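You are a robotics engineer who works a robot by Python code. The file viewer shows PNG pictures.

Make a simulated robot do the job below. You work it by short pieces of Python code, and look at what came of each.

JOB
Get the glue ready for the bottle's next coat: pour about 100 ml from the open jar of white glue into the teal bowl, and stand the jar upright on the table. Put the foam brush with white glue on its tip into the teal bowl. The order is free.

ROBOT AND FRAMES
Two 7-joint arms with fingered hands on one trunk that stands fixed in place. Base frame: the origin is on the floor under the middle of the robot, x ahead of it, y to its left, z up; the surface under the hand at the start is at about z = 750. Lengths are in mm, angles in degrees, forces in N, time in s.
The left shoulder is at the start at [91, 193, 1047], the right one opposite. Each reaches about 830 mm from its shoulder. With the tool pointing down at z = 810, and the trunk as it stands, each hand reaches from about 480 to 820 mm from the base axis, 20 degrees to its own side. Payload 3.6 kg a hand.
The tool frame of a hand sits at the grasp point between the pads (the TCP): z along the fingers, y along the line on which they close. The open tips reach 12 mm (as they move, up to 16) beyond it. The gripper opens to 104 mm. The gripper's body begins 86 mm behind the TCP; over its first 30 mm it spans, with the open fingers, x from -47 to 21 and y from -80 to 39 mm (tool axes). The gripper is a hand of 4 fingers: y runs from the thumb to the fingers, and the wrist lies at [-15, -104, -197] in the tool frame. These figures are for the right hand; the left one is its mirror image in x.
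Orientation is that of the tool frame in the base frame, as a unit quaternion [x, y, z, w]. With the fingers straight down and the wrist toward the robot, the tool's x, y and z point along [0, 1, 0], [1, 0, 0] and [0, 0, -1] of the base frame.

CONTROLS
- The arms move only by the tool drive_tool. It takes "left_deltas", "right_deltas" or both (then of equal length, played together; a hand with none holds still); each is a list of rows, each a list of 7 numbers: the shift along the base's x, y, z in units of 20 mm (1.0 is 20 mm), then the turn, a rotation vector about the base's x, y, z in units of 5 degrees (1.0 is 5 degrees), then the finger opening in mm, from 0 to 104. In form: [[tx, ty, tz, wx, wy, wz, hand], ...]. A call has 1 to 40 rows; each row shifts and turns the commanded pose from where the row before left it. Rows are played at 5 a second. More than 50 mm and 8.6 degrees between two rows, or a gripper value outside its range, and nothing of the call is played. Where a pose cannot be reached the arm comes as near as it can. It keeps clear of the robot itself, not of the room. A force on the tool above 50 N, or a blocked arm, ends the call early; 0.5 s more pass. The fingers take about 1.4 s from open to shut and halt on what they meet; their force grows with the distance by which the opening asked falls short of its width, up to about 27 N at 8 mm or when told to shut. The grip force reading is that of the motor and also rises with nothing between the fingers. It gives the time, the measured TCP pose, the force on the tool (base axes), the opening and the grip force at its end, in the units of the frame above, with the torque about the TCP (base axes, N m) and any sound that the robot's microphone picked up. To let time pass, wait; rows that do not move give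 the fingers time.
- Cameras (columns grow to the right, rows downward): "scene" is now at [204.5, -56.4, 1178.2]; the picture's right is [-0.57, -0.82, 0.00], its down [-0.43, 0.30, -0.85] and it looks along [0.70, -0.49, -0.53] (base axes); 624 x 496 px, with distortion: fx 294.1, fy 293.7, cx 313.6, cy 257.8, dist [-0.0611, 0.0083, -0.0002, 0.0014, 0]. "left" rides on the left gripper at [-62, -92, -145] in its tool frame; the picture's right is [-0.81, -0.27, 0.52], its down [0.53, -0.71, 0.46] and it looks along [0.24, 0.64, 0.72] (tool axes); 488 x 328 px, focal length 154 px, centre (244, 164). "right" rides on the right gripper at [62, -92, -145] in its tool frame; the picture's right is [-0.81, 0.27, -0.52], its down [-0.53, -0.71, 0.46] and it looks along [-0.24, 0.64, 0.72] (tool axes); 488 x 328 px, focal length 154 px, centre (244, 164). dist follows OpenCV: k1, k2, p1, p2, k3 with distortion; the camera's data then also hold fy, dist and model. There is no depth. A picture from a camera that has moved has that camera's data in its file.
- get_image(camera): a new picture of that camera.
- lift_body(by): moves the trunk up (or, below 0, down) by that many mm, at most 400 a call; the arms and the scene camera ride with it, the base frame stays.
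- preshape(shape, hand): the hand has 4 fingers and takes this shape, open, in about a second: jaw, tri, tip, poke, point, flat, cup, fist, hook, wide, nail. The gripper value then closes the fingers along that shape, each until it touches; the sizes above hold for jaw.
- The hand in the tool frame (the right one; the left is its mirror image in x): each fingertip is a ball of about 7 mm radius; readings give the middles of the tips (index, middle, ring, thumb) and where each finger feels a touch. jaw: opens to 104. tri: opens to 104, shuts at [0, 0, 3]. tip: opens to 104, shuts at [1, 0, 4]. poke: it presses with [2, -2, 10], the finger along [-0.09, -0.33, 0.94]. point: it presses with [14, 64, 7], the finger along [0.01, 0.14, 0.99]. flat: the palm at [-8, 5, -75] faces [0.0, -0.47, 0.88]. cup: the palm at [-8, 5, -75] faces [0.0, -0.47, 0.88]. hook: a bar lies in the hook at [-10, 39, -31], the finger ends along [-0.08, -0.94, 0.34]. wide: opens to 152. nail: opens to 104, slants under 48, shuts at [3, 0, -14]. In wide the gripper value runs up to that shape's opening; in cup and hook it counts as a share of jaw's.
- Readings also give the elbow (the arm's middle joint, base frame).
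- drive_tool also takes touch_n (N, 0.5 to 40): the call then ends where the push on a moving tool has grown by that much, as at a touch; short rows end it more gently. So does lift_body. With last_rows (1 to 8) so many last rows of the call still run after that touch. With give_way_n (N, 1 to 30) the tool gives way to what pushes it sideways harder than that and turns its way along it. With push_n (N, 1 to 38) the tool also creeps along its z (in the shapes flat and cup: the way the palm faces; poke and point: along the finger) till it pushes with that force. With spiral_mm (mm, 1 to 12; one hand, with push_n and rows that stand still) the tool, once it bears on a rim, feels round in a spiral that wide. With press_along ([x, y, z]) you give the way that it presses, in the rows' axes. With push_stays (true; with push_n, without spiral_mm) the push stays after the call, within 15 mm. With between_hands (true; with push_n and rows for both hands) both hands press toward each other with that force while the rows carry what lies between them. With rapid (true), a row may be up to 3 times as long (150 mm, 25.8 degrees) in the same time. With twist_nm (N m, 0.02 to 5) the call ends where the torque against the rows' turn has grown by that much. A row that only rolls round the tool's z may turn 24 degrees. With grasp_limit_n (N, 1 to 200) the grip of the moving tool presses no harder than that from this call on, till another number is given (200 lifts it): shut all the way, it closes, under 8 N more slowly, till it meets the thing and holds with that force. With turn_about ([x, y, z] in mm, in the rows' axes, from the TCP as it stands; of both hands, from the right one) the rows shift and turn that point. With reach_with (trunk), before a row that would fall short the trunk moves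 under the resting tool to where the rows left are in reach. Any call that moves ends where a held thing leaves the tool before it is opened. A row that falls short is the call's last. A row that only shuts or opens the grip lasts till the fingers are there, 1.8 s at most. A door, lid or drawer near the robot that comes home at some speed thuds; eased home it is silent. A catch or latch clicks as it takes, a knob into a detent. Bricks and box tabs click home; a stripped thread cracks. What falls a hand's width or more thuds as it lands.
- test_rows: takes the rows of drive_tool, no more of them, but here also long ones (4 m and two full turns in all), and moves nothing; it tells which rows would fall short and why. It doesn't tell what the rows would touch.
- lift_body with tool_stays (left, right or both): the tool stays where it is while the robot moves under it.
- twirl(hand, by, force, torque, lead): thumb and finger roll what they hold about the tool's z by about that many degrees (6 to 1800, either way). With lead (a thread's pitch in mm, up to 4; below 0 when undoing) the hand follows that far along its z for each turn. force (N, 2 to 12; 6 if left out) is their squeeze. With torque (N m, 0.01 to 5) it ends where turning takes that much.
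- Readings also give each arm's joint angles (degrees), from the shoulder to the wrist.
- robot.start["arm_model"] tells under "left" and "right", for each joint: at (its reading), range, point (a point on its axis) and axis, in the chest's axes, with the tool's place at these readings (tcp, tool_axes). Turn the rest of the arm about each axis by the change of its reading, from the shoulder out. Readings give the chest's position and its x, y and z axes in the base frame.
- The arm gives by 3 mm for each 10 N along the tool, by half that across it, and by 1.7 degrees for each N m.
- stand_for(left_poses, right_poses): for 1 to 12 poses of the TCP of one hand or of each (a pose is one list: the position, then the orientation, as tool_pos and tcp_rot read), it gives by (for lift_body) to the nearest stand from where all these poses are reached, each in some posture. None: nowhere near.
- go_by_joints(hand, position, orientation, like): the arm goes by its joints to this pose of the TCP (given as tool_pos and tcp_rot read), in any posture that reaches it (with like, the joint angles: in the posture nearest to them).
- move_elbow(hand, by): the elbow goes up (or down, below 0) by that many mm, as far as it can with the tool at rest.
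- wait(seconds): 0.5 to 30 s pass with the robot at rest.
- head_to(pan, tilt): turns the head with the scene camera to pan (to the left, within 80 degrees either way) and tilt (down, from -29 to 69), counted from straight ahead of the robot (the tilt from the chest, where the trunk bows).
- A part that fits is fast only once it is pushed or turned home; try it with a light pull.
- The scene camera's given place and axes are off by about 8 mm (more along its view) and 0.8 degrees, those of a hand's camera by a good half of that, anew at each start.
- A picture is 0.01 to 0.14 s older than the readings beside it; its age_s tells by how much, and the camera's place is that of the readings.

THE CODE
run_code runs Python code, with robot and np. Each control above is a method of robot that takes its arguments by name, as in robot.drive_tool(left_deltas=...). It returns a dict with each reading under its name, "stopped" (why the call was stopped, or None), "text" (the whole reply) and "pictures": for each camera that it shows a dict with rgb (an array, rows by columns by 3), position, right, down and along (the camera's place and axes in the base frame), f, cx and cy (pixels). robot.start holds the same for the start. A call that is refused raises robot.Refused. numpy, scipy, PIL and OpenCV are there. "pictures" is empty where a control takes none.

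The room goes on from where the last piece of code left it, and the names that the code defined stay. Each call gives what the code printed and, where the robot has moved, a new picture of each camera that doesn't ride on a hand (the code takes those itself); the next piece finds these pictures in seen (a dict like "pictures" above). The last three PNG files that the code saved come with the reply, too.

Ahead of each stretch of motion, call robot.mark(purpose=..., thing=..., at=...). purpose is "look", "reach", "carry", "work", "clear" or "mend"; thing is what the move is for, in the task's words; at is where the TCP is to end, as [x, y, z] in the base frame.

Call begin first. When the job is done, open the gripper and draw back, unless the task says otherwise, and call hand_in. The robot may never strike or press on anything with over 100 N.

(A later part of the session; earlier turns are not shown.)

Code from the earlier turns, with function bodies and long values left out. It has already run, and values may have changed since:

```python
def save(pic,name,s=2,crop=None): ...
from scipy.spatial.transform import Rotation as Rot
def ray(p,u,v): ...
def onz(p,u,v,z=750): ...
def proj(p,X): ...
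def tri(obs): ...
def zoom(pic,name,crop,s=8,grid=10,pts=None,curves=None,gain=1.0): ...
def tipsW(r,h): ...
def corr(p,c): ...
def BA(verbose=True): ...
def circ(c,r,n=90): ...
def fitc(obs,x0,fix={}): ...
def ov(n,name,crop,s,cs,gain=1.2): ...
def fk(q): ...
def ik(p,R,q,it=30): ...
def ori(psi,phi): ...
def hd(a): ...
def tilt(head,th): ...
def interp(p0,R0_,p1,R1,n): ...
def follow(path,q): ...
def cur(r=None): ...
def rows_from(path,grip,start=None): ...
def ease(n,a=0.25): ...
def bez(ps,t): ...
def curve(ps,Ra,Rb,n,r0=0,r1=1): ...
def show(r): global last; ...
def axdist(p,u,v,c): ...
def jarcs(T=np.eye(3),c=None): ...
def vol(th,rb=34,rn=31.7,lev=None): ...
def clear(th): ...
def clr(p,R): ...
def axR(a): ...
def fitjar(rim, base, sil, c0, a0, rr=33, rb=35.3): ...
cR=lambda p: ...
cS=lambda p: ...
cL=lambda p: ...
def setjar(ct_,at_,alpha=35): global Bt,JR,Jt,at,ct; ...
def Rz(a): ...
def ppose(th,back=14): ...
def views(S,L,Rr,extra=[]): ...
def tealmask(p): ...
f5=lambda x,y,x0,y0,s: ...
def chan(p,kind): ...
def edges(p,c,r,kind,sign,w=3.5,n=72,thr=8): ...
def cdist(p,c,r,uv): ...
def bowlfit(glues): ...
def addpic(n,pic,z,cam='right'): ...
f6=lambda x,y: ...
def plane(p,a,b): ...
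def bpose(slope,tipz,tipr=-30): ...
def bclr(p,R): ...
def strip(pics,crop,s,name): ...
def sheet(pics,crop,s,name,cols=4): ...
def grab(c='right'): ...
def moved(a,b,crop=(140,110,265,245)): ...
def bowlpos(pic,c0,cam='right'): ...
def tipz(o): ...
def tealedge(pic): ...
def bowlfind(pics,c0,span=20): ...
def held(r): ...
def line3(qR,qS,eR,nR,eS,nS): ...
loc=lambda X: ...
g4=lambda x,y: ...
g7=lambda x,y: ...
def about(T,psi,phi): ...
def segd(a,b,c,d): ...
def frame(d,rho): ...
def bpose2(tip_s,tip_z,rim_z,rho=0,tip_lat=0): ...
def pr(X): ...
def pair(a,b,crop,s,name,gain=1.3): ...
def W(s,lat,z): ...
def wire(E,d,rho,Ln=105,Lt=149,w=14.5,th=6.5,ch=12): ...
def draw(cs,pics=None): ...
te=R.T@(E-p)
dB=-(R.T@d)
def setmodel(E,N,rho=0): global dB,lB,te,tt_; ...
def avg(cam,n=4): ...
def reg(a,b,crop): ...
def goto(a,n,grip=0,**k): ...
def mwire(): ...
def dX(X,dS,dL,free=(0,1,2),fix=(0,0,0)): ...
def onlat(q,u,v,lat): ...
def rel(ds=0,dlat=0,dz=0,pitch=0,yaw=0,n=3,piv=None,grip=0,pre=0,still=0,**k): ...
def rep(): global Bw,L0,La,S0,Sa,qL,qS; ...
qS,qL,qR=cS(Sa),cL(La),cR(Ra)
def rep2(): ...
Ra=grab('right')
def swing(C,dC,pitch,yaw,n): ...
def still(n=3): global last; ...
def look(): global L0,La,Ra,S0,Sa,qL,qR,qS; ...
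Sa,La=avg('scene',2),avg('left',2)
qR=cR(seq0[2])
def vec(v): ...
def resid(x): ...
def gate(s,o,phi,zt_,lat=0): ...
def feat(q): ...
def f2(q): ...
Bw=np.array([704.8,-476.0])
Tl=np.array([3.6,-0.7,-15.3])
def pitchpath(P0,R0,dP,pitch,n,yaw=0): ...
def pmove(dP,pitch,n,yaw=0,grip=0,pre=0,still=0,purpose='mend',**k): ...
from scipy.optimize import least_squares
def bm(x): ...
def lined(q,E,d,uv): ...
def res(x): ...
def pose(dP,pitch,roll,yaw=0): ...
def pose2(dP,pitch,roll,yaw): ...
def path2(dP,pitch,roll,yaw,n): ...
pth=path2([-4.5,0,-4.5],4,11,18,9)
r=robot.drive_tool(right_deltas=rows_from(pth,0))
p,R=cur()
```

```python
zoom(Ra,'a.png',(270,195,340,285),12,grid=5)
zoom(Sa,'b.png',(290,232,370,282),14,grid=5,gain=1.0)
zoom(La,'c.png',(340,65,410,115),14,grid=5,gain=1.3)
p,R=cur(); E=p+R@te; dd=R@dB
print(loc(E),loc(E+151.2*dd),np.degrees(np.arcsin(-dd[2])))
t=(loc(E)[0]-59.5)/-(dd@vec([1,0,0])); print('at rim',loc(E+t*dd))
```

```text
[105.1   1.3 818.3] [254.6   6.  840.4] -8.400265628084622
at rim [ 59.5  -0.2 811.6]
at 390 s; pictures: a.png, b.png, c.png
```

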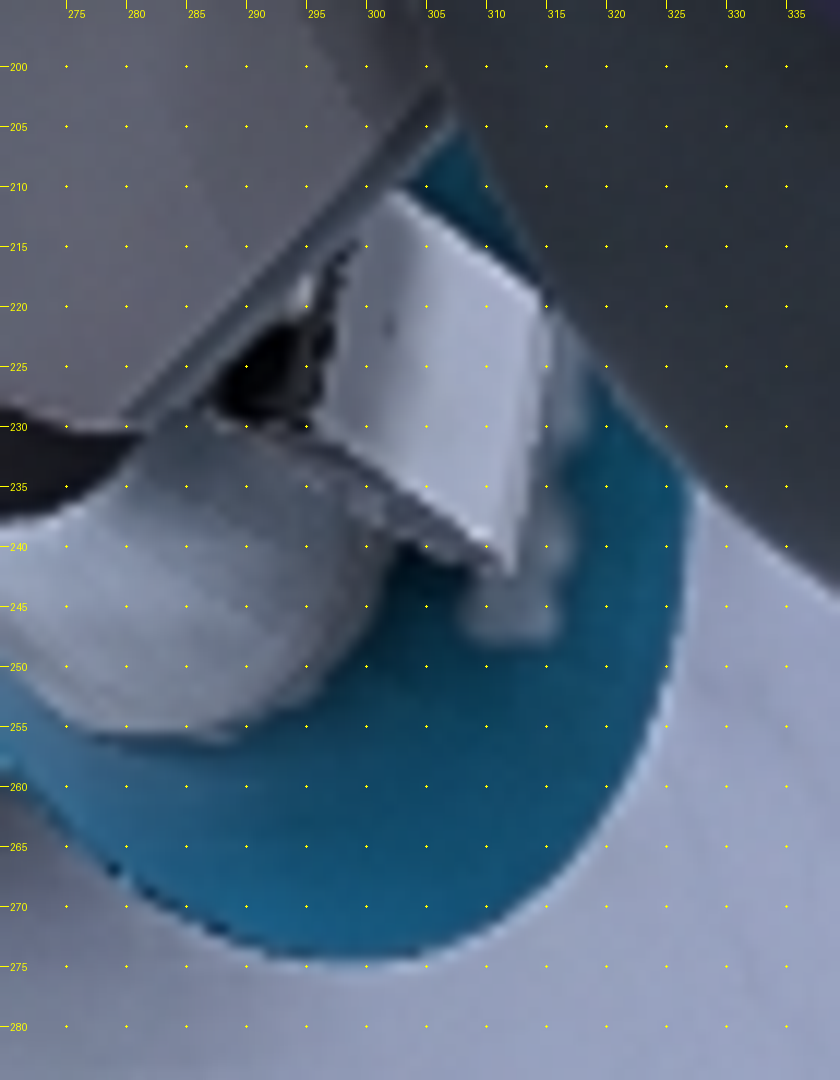

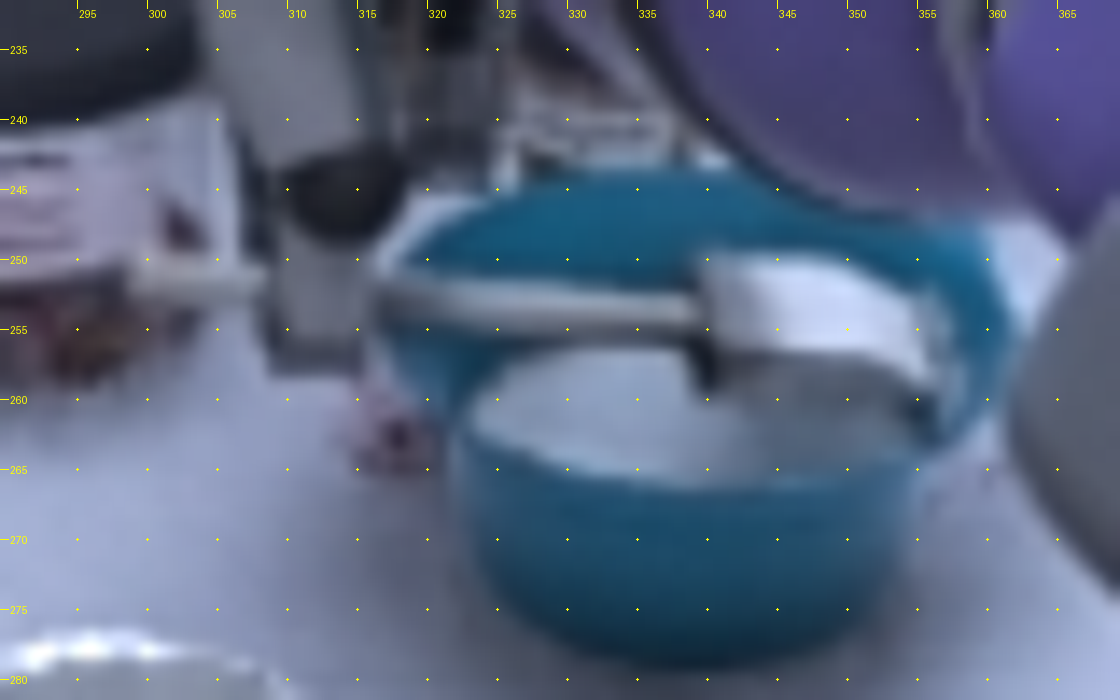

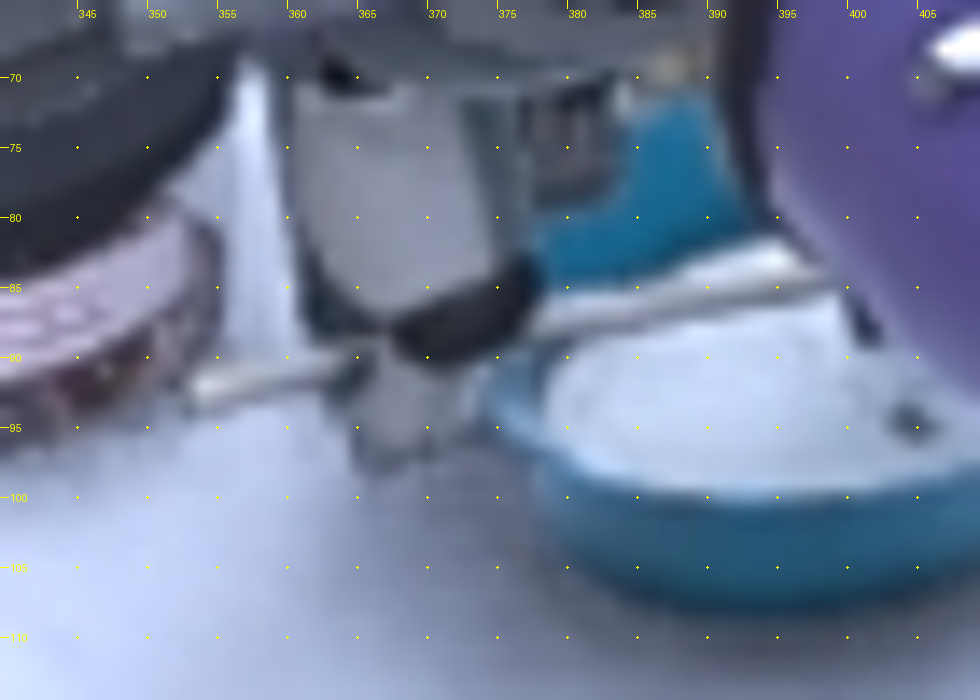

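```python
def st():
    p,R=cur(); E=p+R@te; dd=-(R@dB)
    t=(loc(E)[0]-59.5)/-(dd@vec([1,0,0]))
    print('model end',loc(E),'tip',loc(E+151.2*dd),'slant',np.round(np.degrees(np.arcsin(-dd[2])),1),'at rim',loc(E+t*dd))
R_prev=Ra
r=pmove([-2,0,-2.5],0,3,yaw=2,still=1)
st(); look()
zoom(Ra,'a.png',(270,195,340,285),12,grid=5)
zoom(Sa,'b.png',(290,232,370,282),14,grid=5,gain=1.0)
zoom(La,'c.png',(340,65,410,115),14,grid=5,gain=1.3)
```

```text
rows 4 max mm 1.3 deg 0.8
{'stopped': None, 'time': 390.8, 'right_tool_pos': [738.1, -411.1, 795.5], 'right_tcp_rot': [0.854, 0.517, -0.016, -0.06], 'right_wrist_force': [0.6, 0.3, 0.8], 'right_ft_torque': [0.01, 0.01, 0.02], 'right_grip_width': 5.2, 'right_finger_force': 7.0, 'right_shape': 'nail', 'right_fingertips': [[3.8, 9.4, -14.3], [-8.7, -3.1, -57.6], [-24.5, -3.9, -66.4], [3.6, -9.2, -15.1]], 'right_touch': [[4.4, 3.9, -14.4], None, None, [2.9, -5.3, -15.4]], 'right_joint angles': [116.1, 25.2, -52.3, 14.9, 48.9, -60.4, 16.9], 'right_elbow': [380.6, -305.0, 1022.3], 'chest position': [74.3, -0.6, 1060.9]}
["right joints allow a turn about the tool's z of: [0.0, 0.0]"]
pinch [ 76.    1.4 810.9] phi 82.9
model end [101.6  -0.2 816.1] tip [-48.    0.1 794. ] slant 8.4 at rim [ 59.5  -0.1 809.9]
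at 391 s; pictures: scene, a.png, b.png, c.png
```

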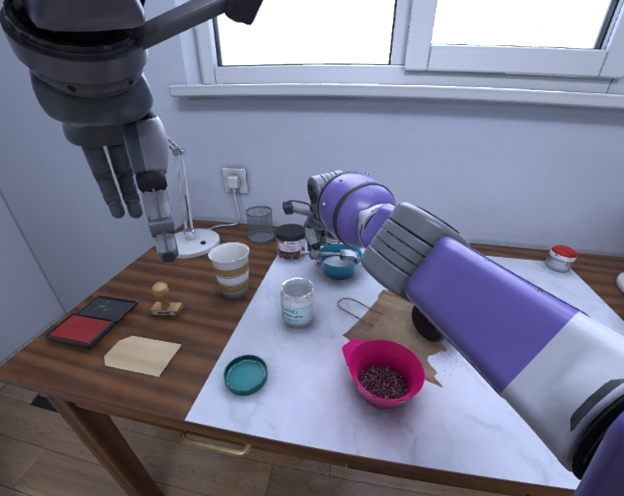

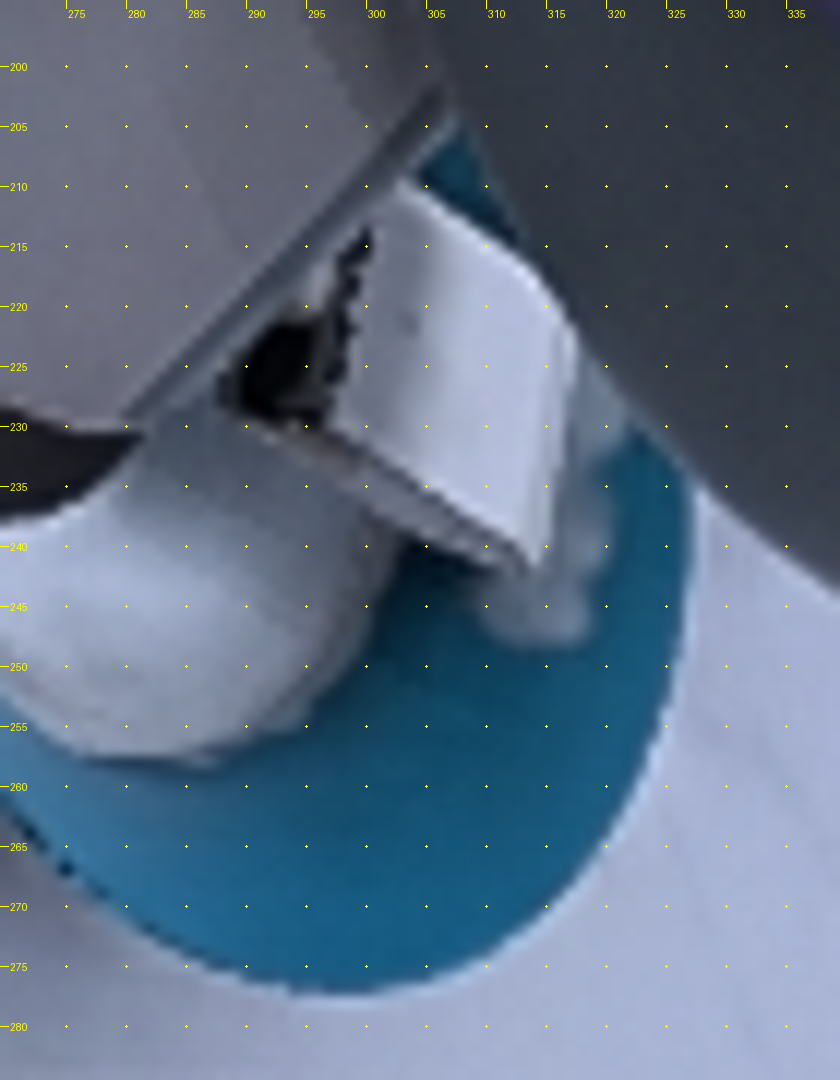

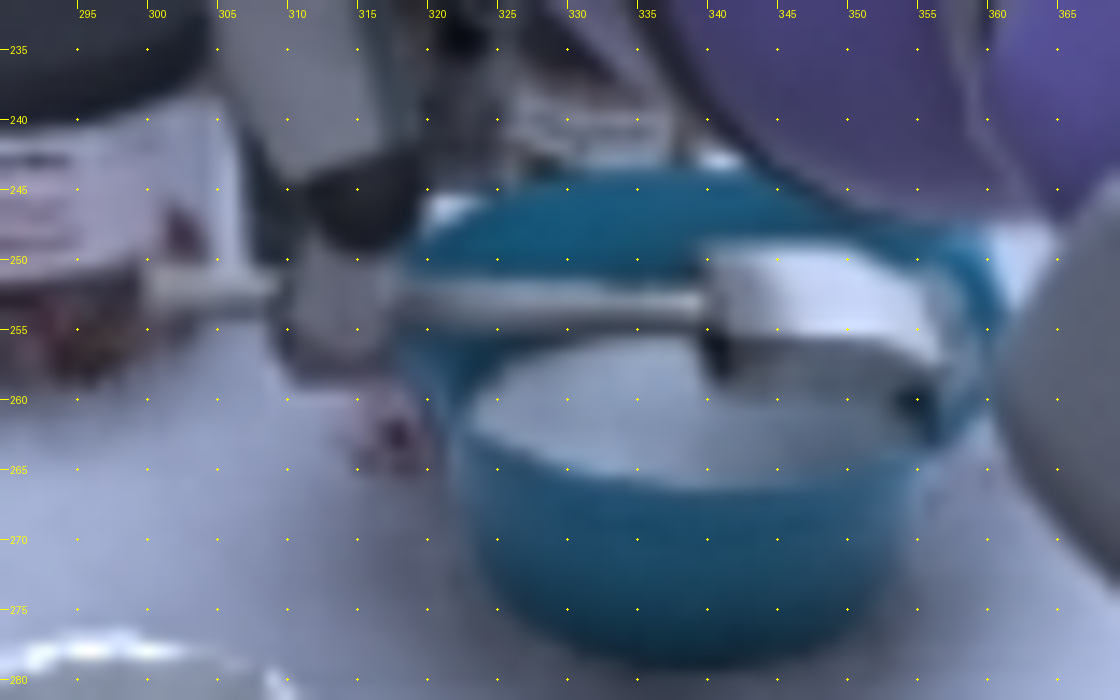

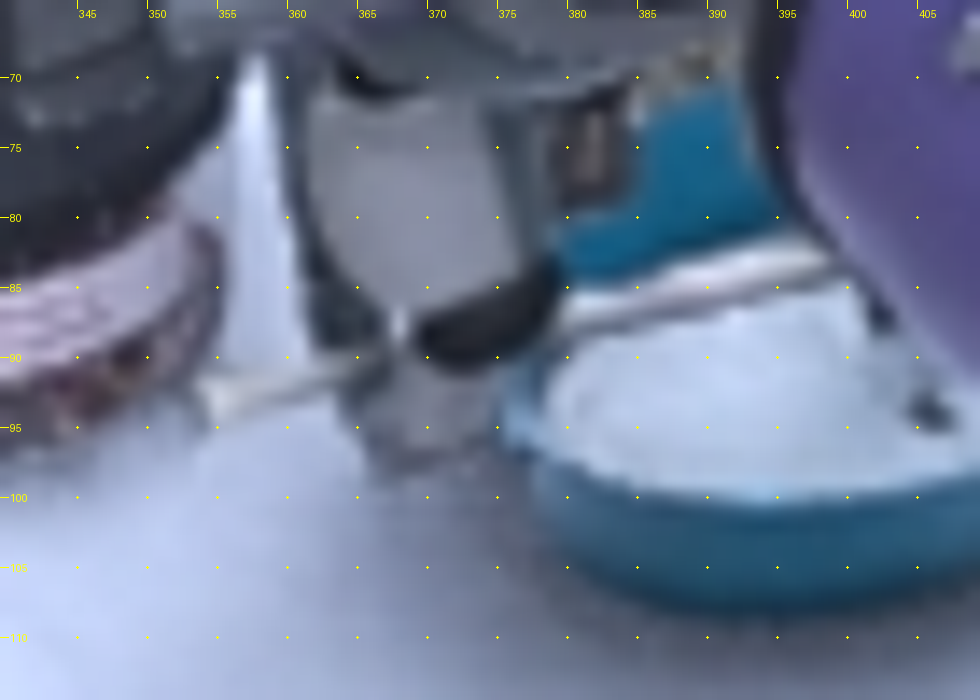

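```python
def fit(obs,lines,x0=[102,0,816,7,0,4]):
    def pt(k,E,d,l,u):
        L=151.2;w=14.5;th=6.5
        return {'end':E,'nt':E+L*d-w*l,'ft':E+L*d+w*l,'tb':E+105*d-w*l+th*u,'bb':E+105*d-w*l-th*u,'neck':E+105*d}[k]
    def res(x):
        E,d,l,u=bm(x);o=[]
        for q,k,uv in obs:o+=list(proj(q,pt(k,E,d,l,u))[0]-np.array(uv))
        for q,uv,wt in lines:o.append(wt*lined(q,E,d,uv))
        return o
    s=least_squares(res,x0); E,d,l,u=bm(s.x); print(np.round(s.x,1),np.round(s.fun,1))
    t=(loc(E)[0]-59.5)/-(d@vec([1,0,0]))
    print('tip',loc(E+151.2*d),loc(E+151.2*d-14.5*l),loc(E+151.2*d+14.5*l),'at rim',loc(E+t*d))
    return E,d,s.x
E,d,x=fit([(qR,'end',(227.5,174.5)),(qR,'nt',(314.3,241.8)),(qR,'ft',(317.5,222)),(qR,'tb',(297,229.8)),(qR,'bb',(287.5,228.3)),(qS,'end',(299.5,252)),(qS,'nt',(356.8,257.8)),(qS,'bb',(340,258.5)),(qL,'end',(353.8,93.3))],
 [(qS,(320,253.7),2),(qS,(335,253.2),2),(qL,(380,87),1.5),(qL,(398,83.3),1.5)])
setmodel(E,E+105*d,x[5])
print(bowlpos(Ra,Bw,'right'),bowlpos(Sa,Bw,'scene'))
draw(mwire(),(Sa,La,Ra))
```

```text
[103.4   1.7 814.7   7.2   0.8   4.4] [-0.2  0.   0.4  0.9 -0.2 -0.7 -1.3 -0.7 -0.   0.   0.4 -0.1  1.3 -0.4
  0.5  0.3  0.6  0.7  2.  -0.2 -1.1 -0.2]
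tip [-46.6   3.7 795.8] [-46.7 -10.8 794.7] [-46.6  18.2 796.9] at rim [ 59.5   2.3 809.2]
(array([ 704.2, -477.3]), 33) (array([ 703.7, -474.3]), 42)
at 391 s; pictures: a.png, b.png, c.png
```

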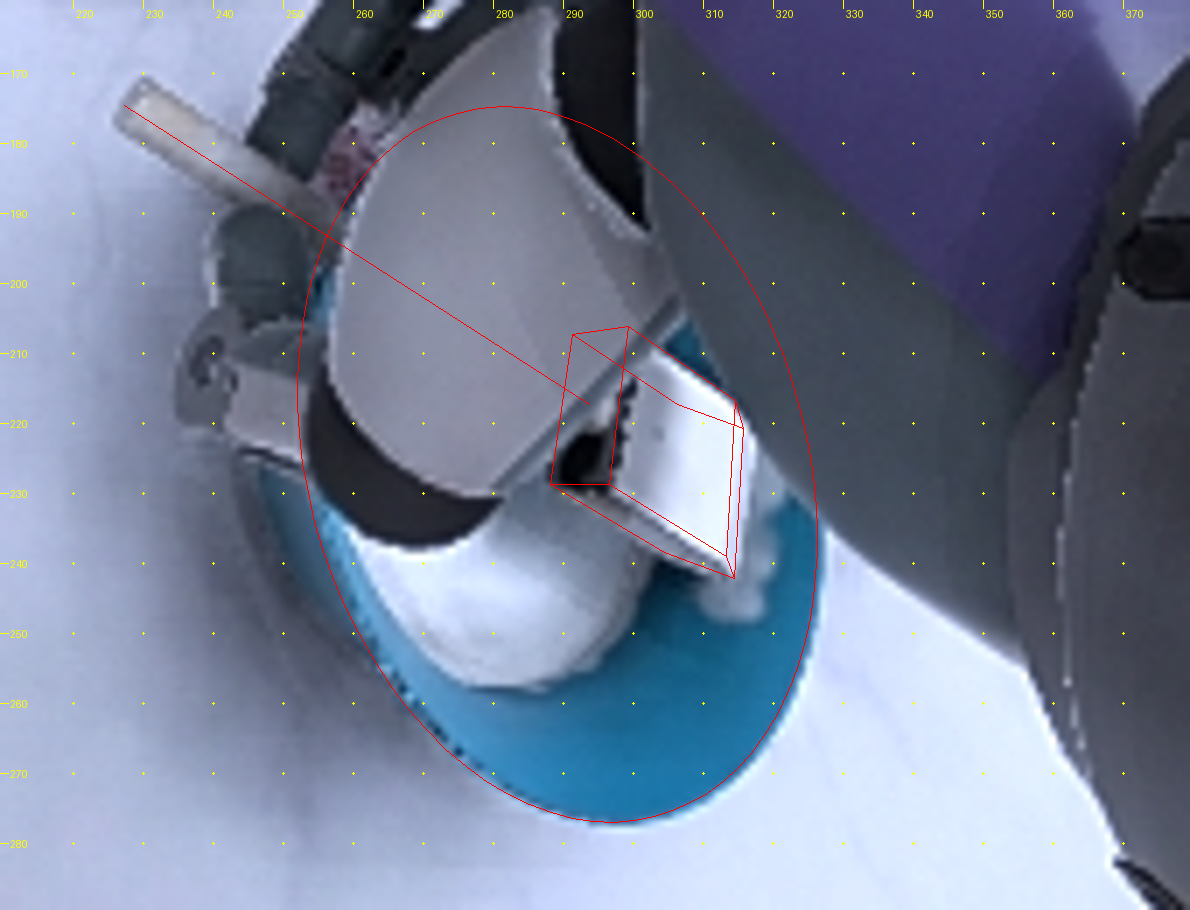

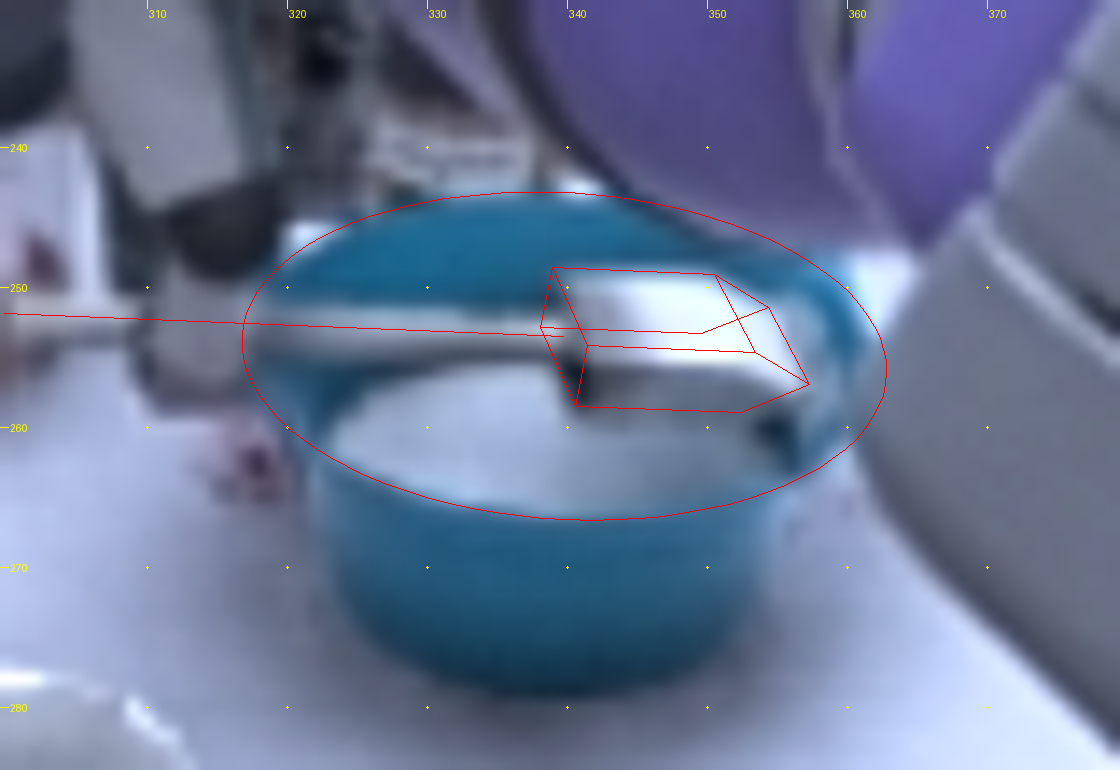

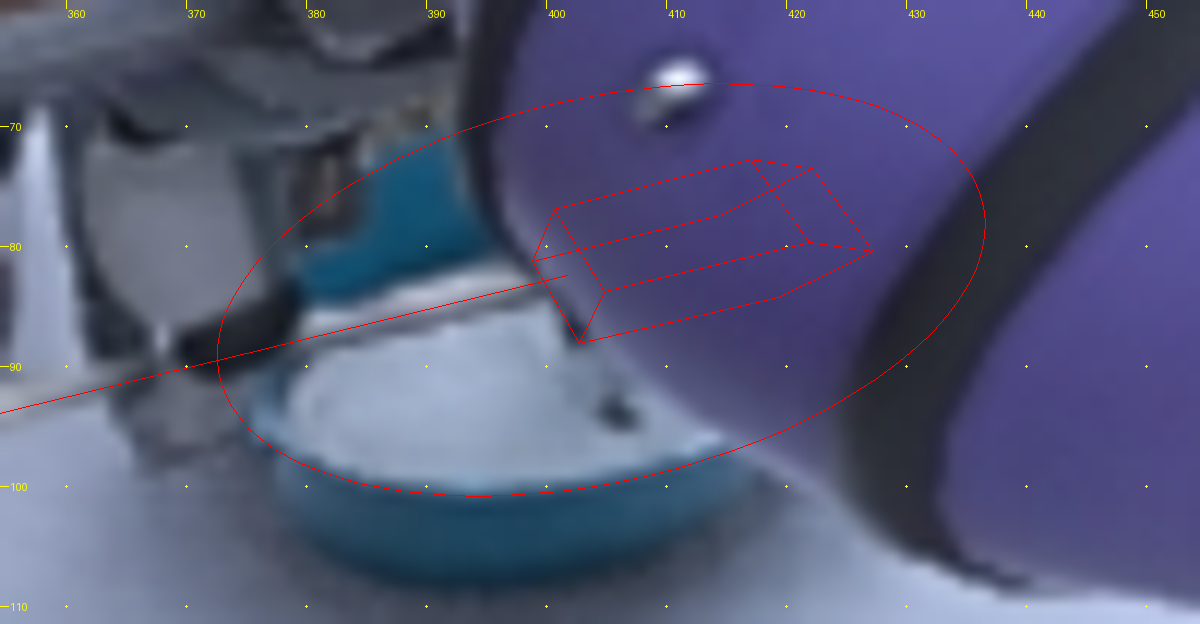

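```python
p,R=cur()
robot.mark(purpose='mend',thing='foam brush with white glue on its tip',at=[float(x) for x in p])
R0_=Ra;S0_=Sa
r=robot.drive_tool(right_deltas=[[0,0,0,0,0,0,0]]*2,grasp_limit_n=3); show(r)
r=robot.drive_tool(right_deltas=[[0,0,0,0,0,0,0]]*3,grasp_limit_n=1); show(r)
look(); draw(mwire(),(Sa,La,Ra))
```

```text
{'stopped': None, 'time': 391.7, 'right_tool_pos': [738.3, -410.7, 795.7], 'right_tcp_rot': [0.854, 0.517, -0.016, -0.06], 'right_wrist_force': [0.3, 0.7, 0.2], 'right_mean force': [-0.08, -0.02, -0.22], 'right_ft_torque': [0.0, -0.01, 0.01], 'right_grip_width': 5.1, 'right_finger_force': 3.1, 'right_shape': 'nail', 'right_fingertips': [[3.0, 8.3, -14.5], [-7.5, -3.4, -56.5], [-25.0, -5.0, -63.3], [3.7, -11.4, -14.6]], 'right_touch': [[3.5, 3.8, -15.4], None, None, [2.9, -5.1, -15.4]], 'right_joint angles': [116.1, 25.2, -52.4, 15.0, 48.9, -60.5, 16.9], 'right_elbow': [384.2, -301.6, 1019.2], 'chest position': [74.3, -0.7, 1060.9]}
["right joints allow a turn about the tool's z of: [0.0, 0.0]"]
{'stopped': None, 'time': 392.7, 'right_tool_pos': [738.4, -410.7, 795.8], 'right_tcp_rot': [0.854, 0.517, -0.016, -0.06], 'right_wrist_force': [0.2, 0.6, -0.2], 'right_mean force': [0.0, -0.05, 0.03], 'right_ft_torque': [-0.01, -0.01, 0.02], 'right_grip_width': 5.1, 'right_finger_force': 1.2, 'right_shape': 'nail', 'right_fingertips': [[3.0, 9.9, -13.1], [-7.4, -4.1, -49.7], [-25.6, -6.6, -59.4], [2.7, -12.9, -14.8]], 'right_touch': [[2.7, 4.3, -13.6], None, None, [3.1, -5.1, -15.0]], 'right_joint angles': [116.1, 25.2, -52.4, 15.0, 48.9, -60.5, 16.9], 'right_elbow': [382.2, -302.4, 1019.8], 'chest position': [74.3, -0.7, 1060.9]}
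["right joints allow a turn about the tool's z of: [0.0, 0.0]"]
at 393 s; pictures: scene, a.png, b.png, c.png
```

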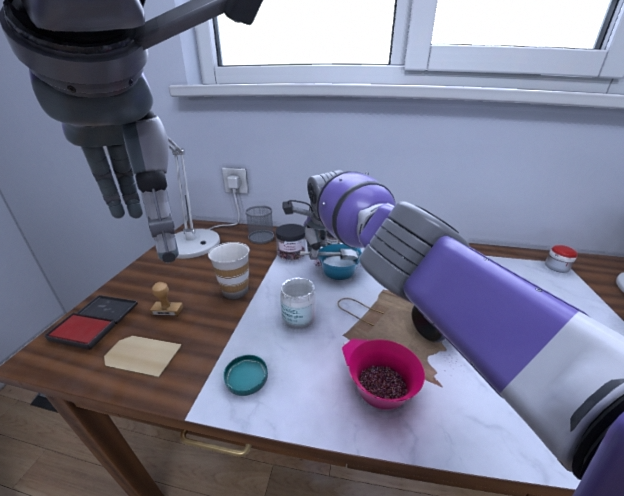

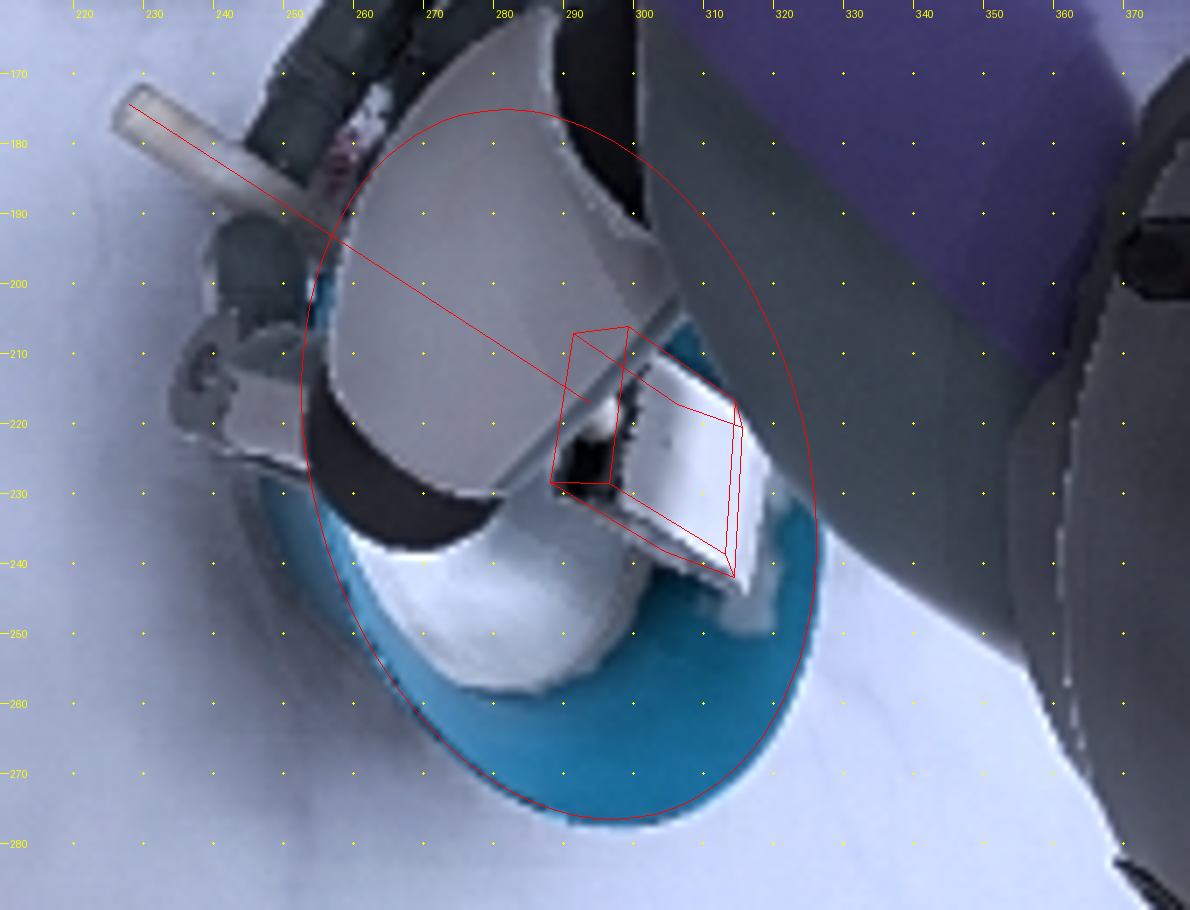

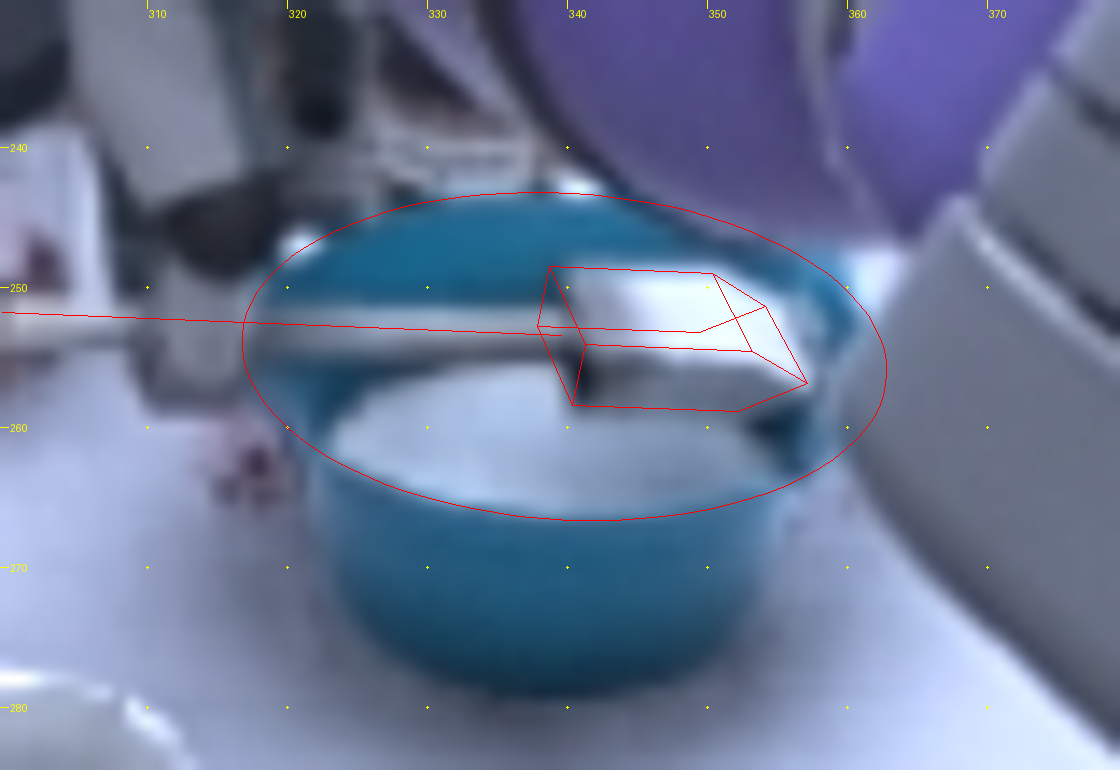

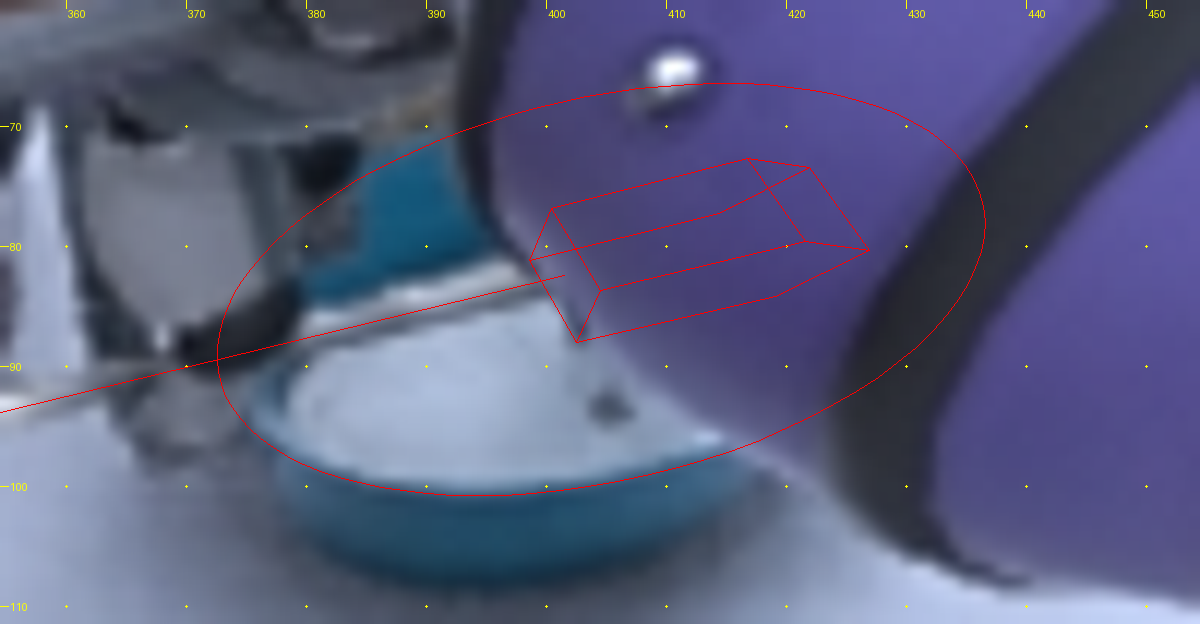

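```python
p,R=cur()
robot.mark(purpose='clear',thing='foam brush with white glue on its tip',at=[float(x) for x in p])
r=robot.drive_tool(right_deltas=[[0,0,0,0,0,0,9.5],[0,0,0,0,0,0,13]]); show(r)
ps=[grab('right') for i in range(4)]
sheet(ps,(215,160,340,285),4,'a.png',cols=2)
print([moved(ps[i],ps[i+1],(215,160,340,285)) for i in range(3)])
S1=grab('scene'); zoom(S1,'b.png',(290,232,370,282),14,grid=5)
```

```text
{'stopped': None, 'time': 394.0, 'right_tool_pos': [738.3, -410.8, 795.7], 'right_tcp_rot': [0.854, 0.517, -0.016, -0.06], 'right_wrist_force': [-0.7, -0.7, 0.1], 'right_mean force': [-0.07, -0.31, 0.12], 'right_ft_torque': [-0.03, 0.01, 0.03], 'right_grip_width': 13.1, 'right_finger_force': 0.0, 'right_shape': 'nail', 'right_fingertips': [[2.9, 14.5, -13.9], [-9.4, -4.5, -49.1], [-24.7, -6.7, -56.3], [3.6, -13.9, -15.8]], 'right_joint angles': [116.1, 25.2, -52.4, 15.0, 48.9, -60.5, 16.9], 'right_elbow': [380.8, -306.3, 1020.1], 'chest position': [74.3, -0.7, 1060.9]}
["right joints allow a turn about the tool's z of: [0.0, 0.0]"]
[21, 61, 242]
at 395 s; pictures: scene, a.png, b.png
```

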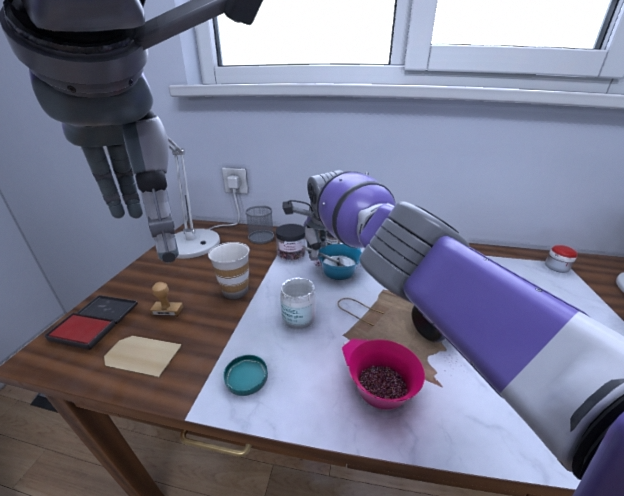

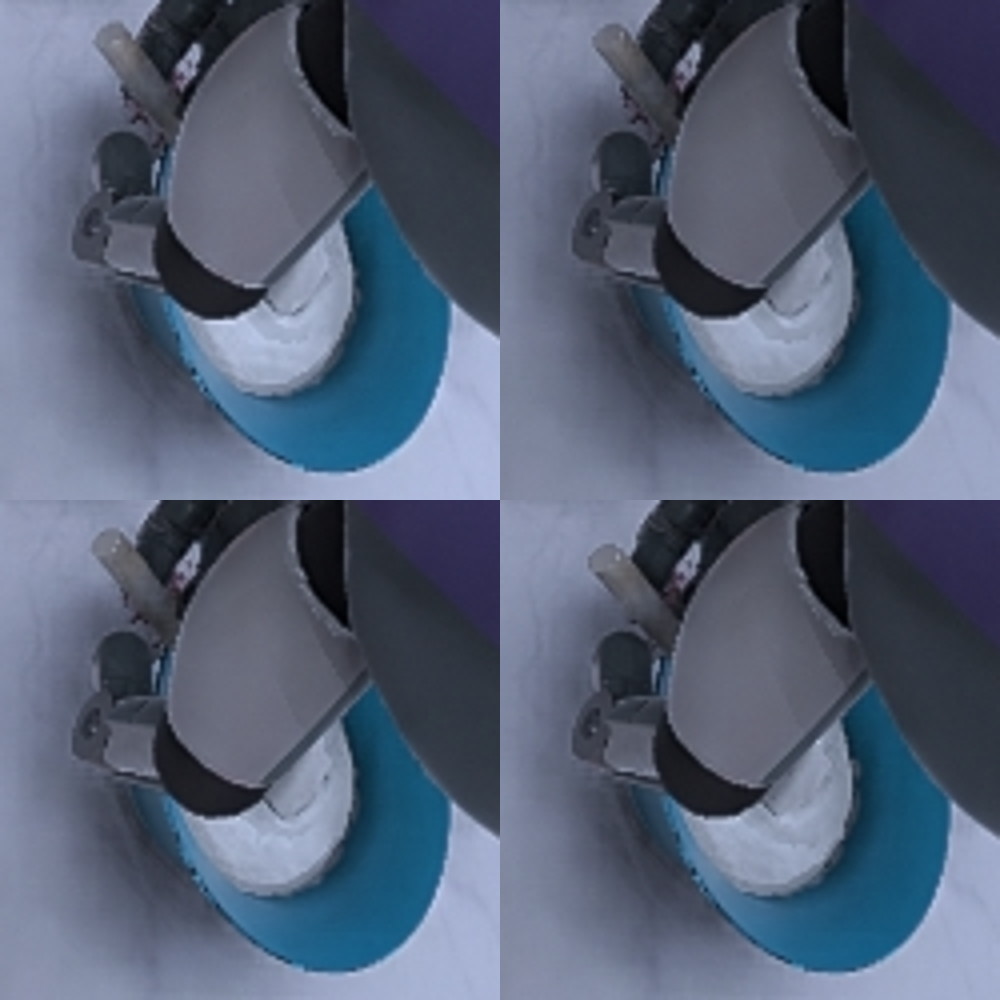

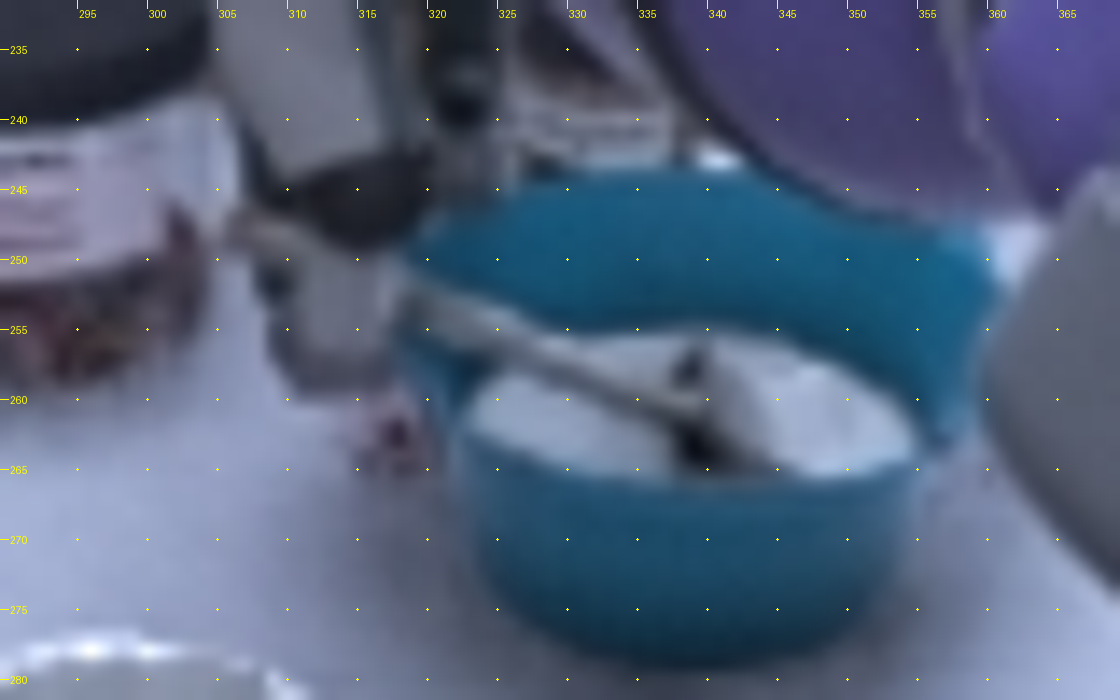

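```python
ps=[grab('right') for i in range(3)]
ss=[grab('scene') for i in range(3)]
sheet(ps,(215,150,340,285),3,'a.png',cols=3)
sheet(ss,(290,232,370,282),6,'b.png',cols=3)
print([moved(ps[i],ps[i+1],(215,160,340,285)) for i in range(2)])
print(bowlpos(ss[-1],Bw,'scene'),bowlpos(ps[-1],Bw,'right'))
```

```text
[512, 389]
(array([ 702.7, -475.6]), 40) (array([ 703.5, -476.4]), 34)
at 398 s; pictures: a.png, b.png
```

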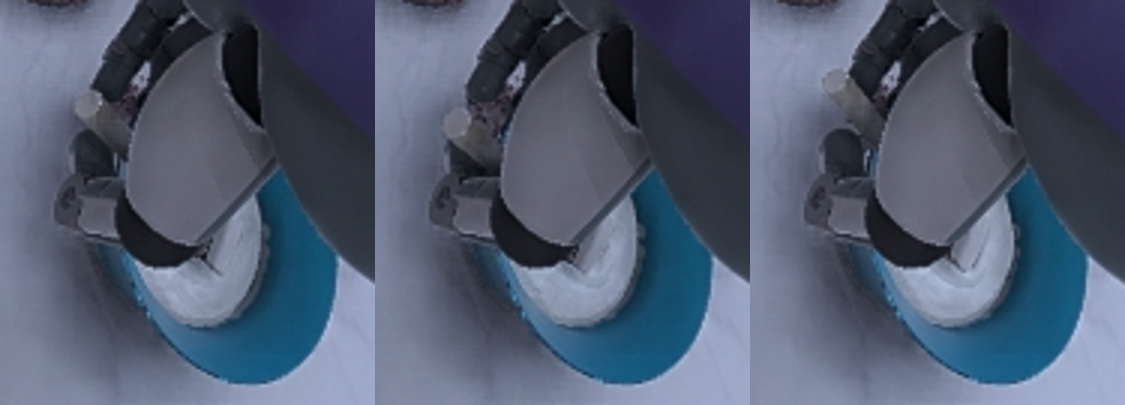

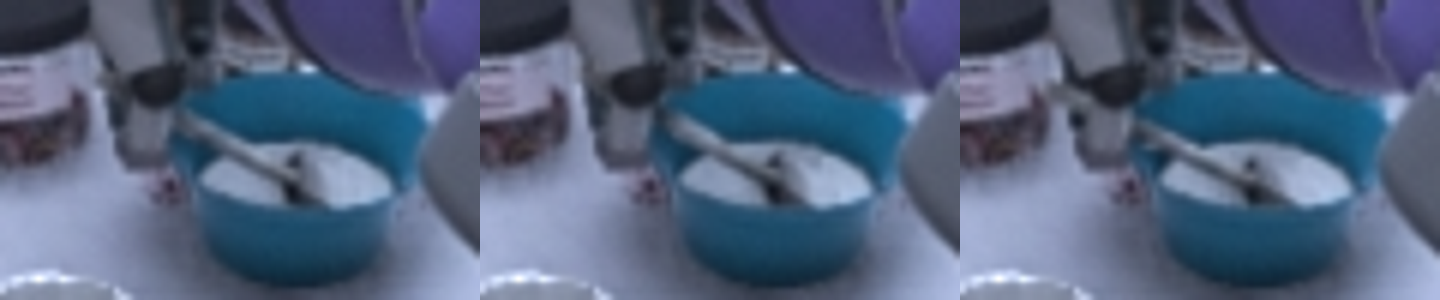

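```python
s0=robot.start['pictures']['scene']
print({k:np.round(v,2) for k,v in s0.items() if k in('position','along')})
print({k:np.round(v,2) for k,v in ss[-1].items() if k in('position','along')})
q0=cS(s0); c=proj(q0,np.array([693,-507,790.]))[0]; print(c)
def spokes(q,C):
    cs=[]
    for a in range(-150,-10,15):
        v=np.array([np.cos(np.radians(a)),np.sin(np.radians(a))])
        cs.append(proj(q,np.array([[*(C+v*(56 if a!=-90 else 40)),802],[*(C+v*78),802]])))
    cs.append(proj(q,np.array([[*(C+59.5*np.array([np.cos(t),np.sin(t)])),802] for t in np.linspace(0,2*np.pi,80)])))
    return cs
x0,y0=int(c[0]),int(c[1])
zoom(s0,'a.png',(x0-40,y0-28,x0+40,y0+28),14,grid=10,curves=spokes(q0,np.array([693,-507.])))
zoom(s0,'b.png',(x0-40,y0-28,x0+40,y0+28),14,grid=10)
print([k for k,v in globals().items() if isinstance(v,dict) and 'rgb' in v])
```

```text
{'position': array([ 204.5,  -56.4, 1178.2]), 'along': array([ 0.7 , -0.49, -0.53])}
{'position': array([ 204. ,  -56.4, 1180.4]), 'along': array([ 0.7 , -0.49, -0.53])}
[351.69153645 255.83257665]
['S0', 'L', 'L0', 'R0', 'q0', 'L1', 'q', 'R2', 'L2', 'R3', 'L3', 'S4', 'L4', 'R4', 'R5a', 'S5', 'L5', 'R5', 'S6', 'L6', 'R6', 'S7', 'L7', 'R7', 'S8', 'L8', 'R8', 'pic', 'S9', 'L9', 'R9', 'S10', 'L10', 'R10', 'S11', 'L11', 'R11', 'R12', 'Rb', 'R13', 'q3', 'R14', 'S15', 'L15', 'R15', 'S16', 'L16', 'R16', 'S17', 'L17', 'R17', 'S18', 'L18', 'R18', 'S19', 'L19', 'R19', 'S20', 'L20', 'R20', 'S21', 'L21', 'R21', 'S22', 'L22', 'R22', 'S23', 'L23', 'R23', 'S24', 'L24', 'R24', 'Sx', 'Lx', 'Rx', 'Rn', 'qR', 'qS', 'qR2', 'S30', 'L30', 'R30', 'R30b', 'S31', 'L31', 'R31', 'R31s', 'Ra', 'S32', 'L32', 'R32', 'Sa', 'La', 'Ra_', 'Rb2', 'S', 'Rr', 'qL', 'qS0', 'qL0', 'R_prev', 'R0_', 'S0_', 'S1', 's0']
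at 398 s; pictures: a.png, b.png
```

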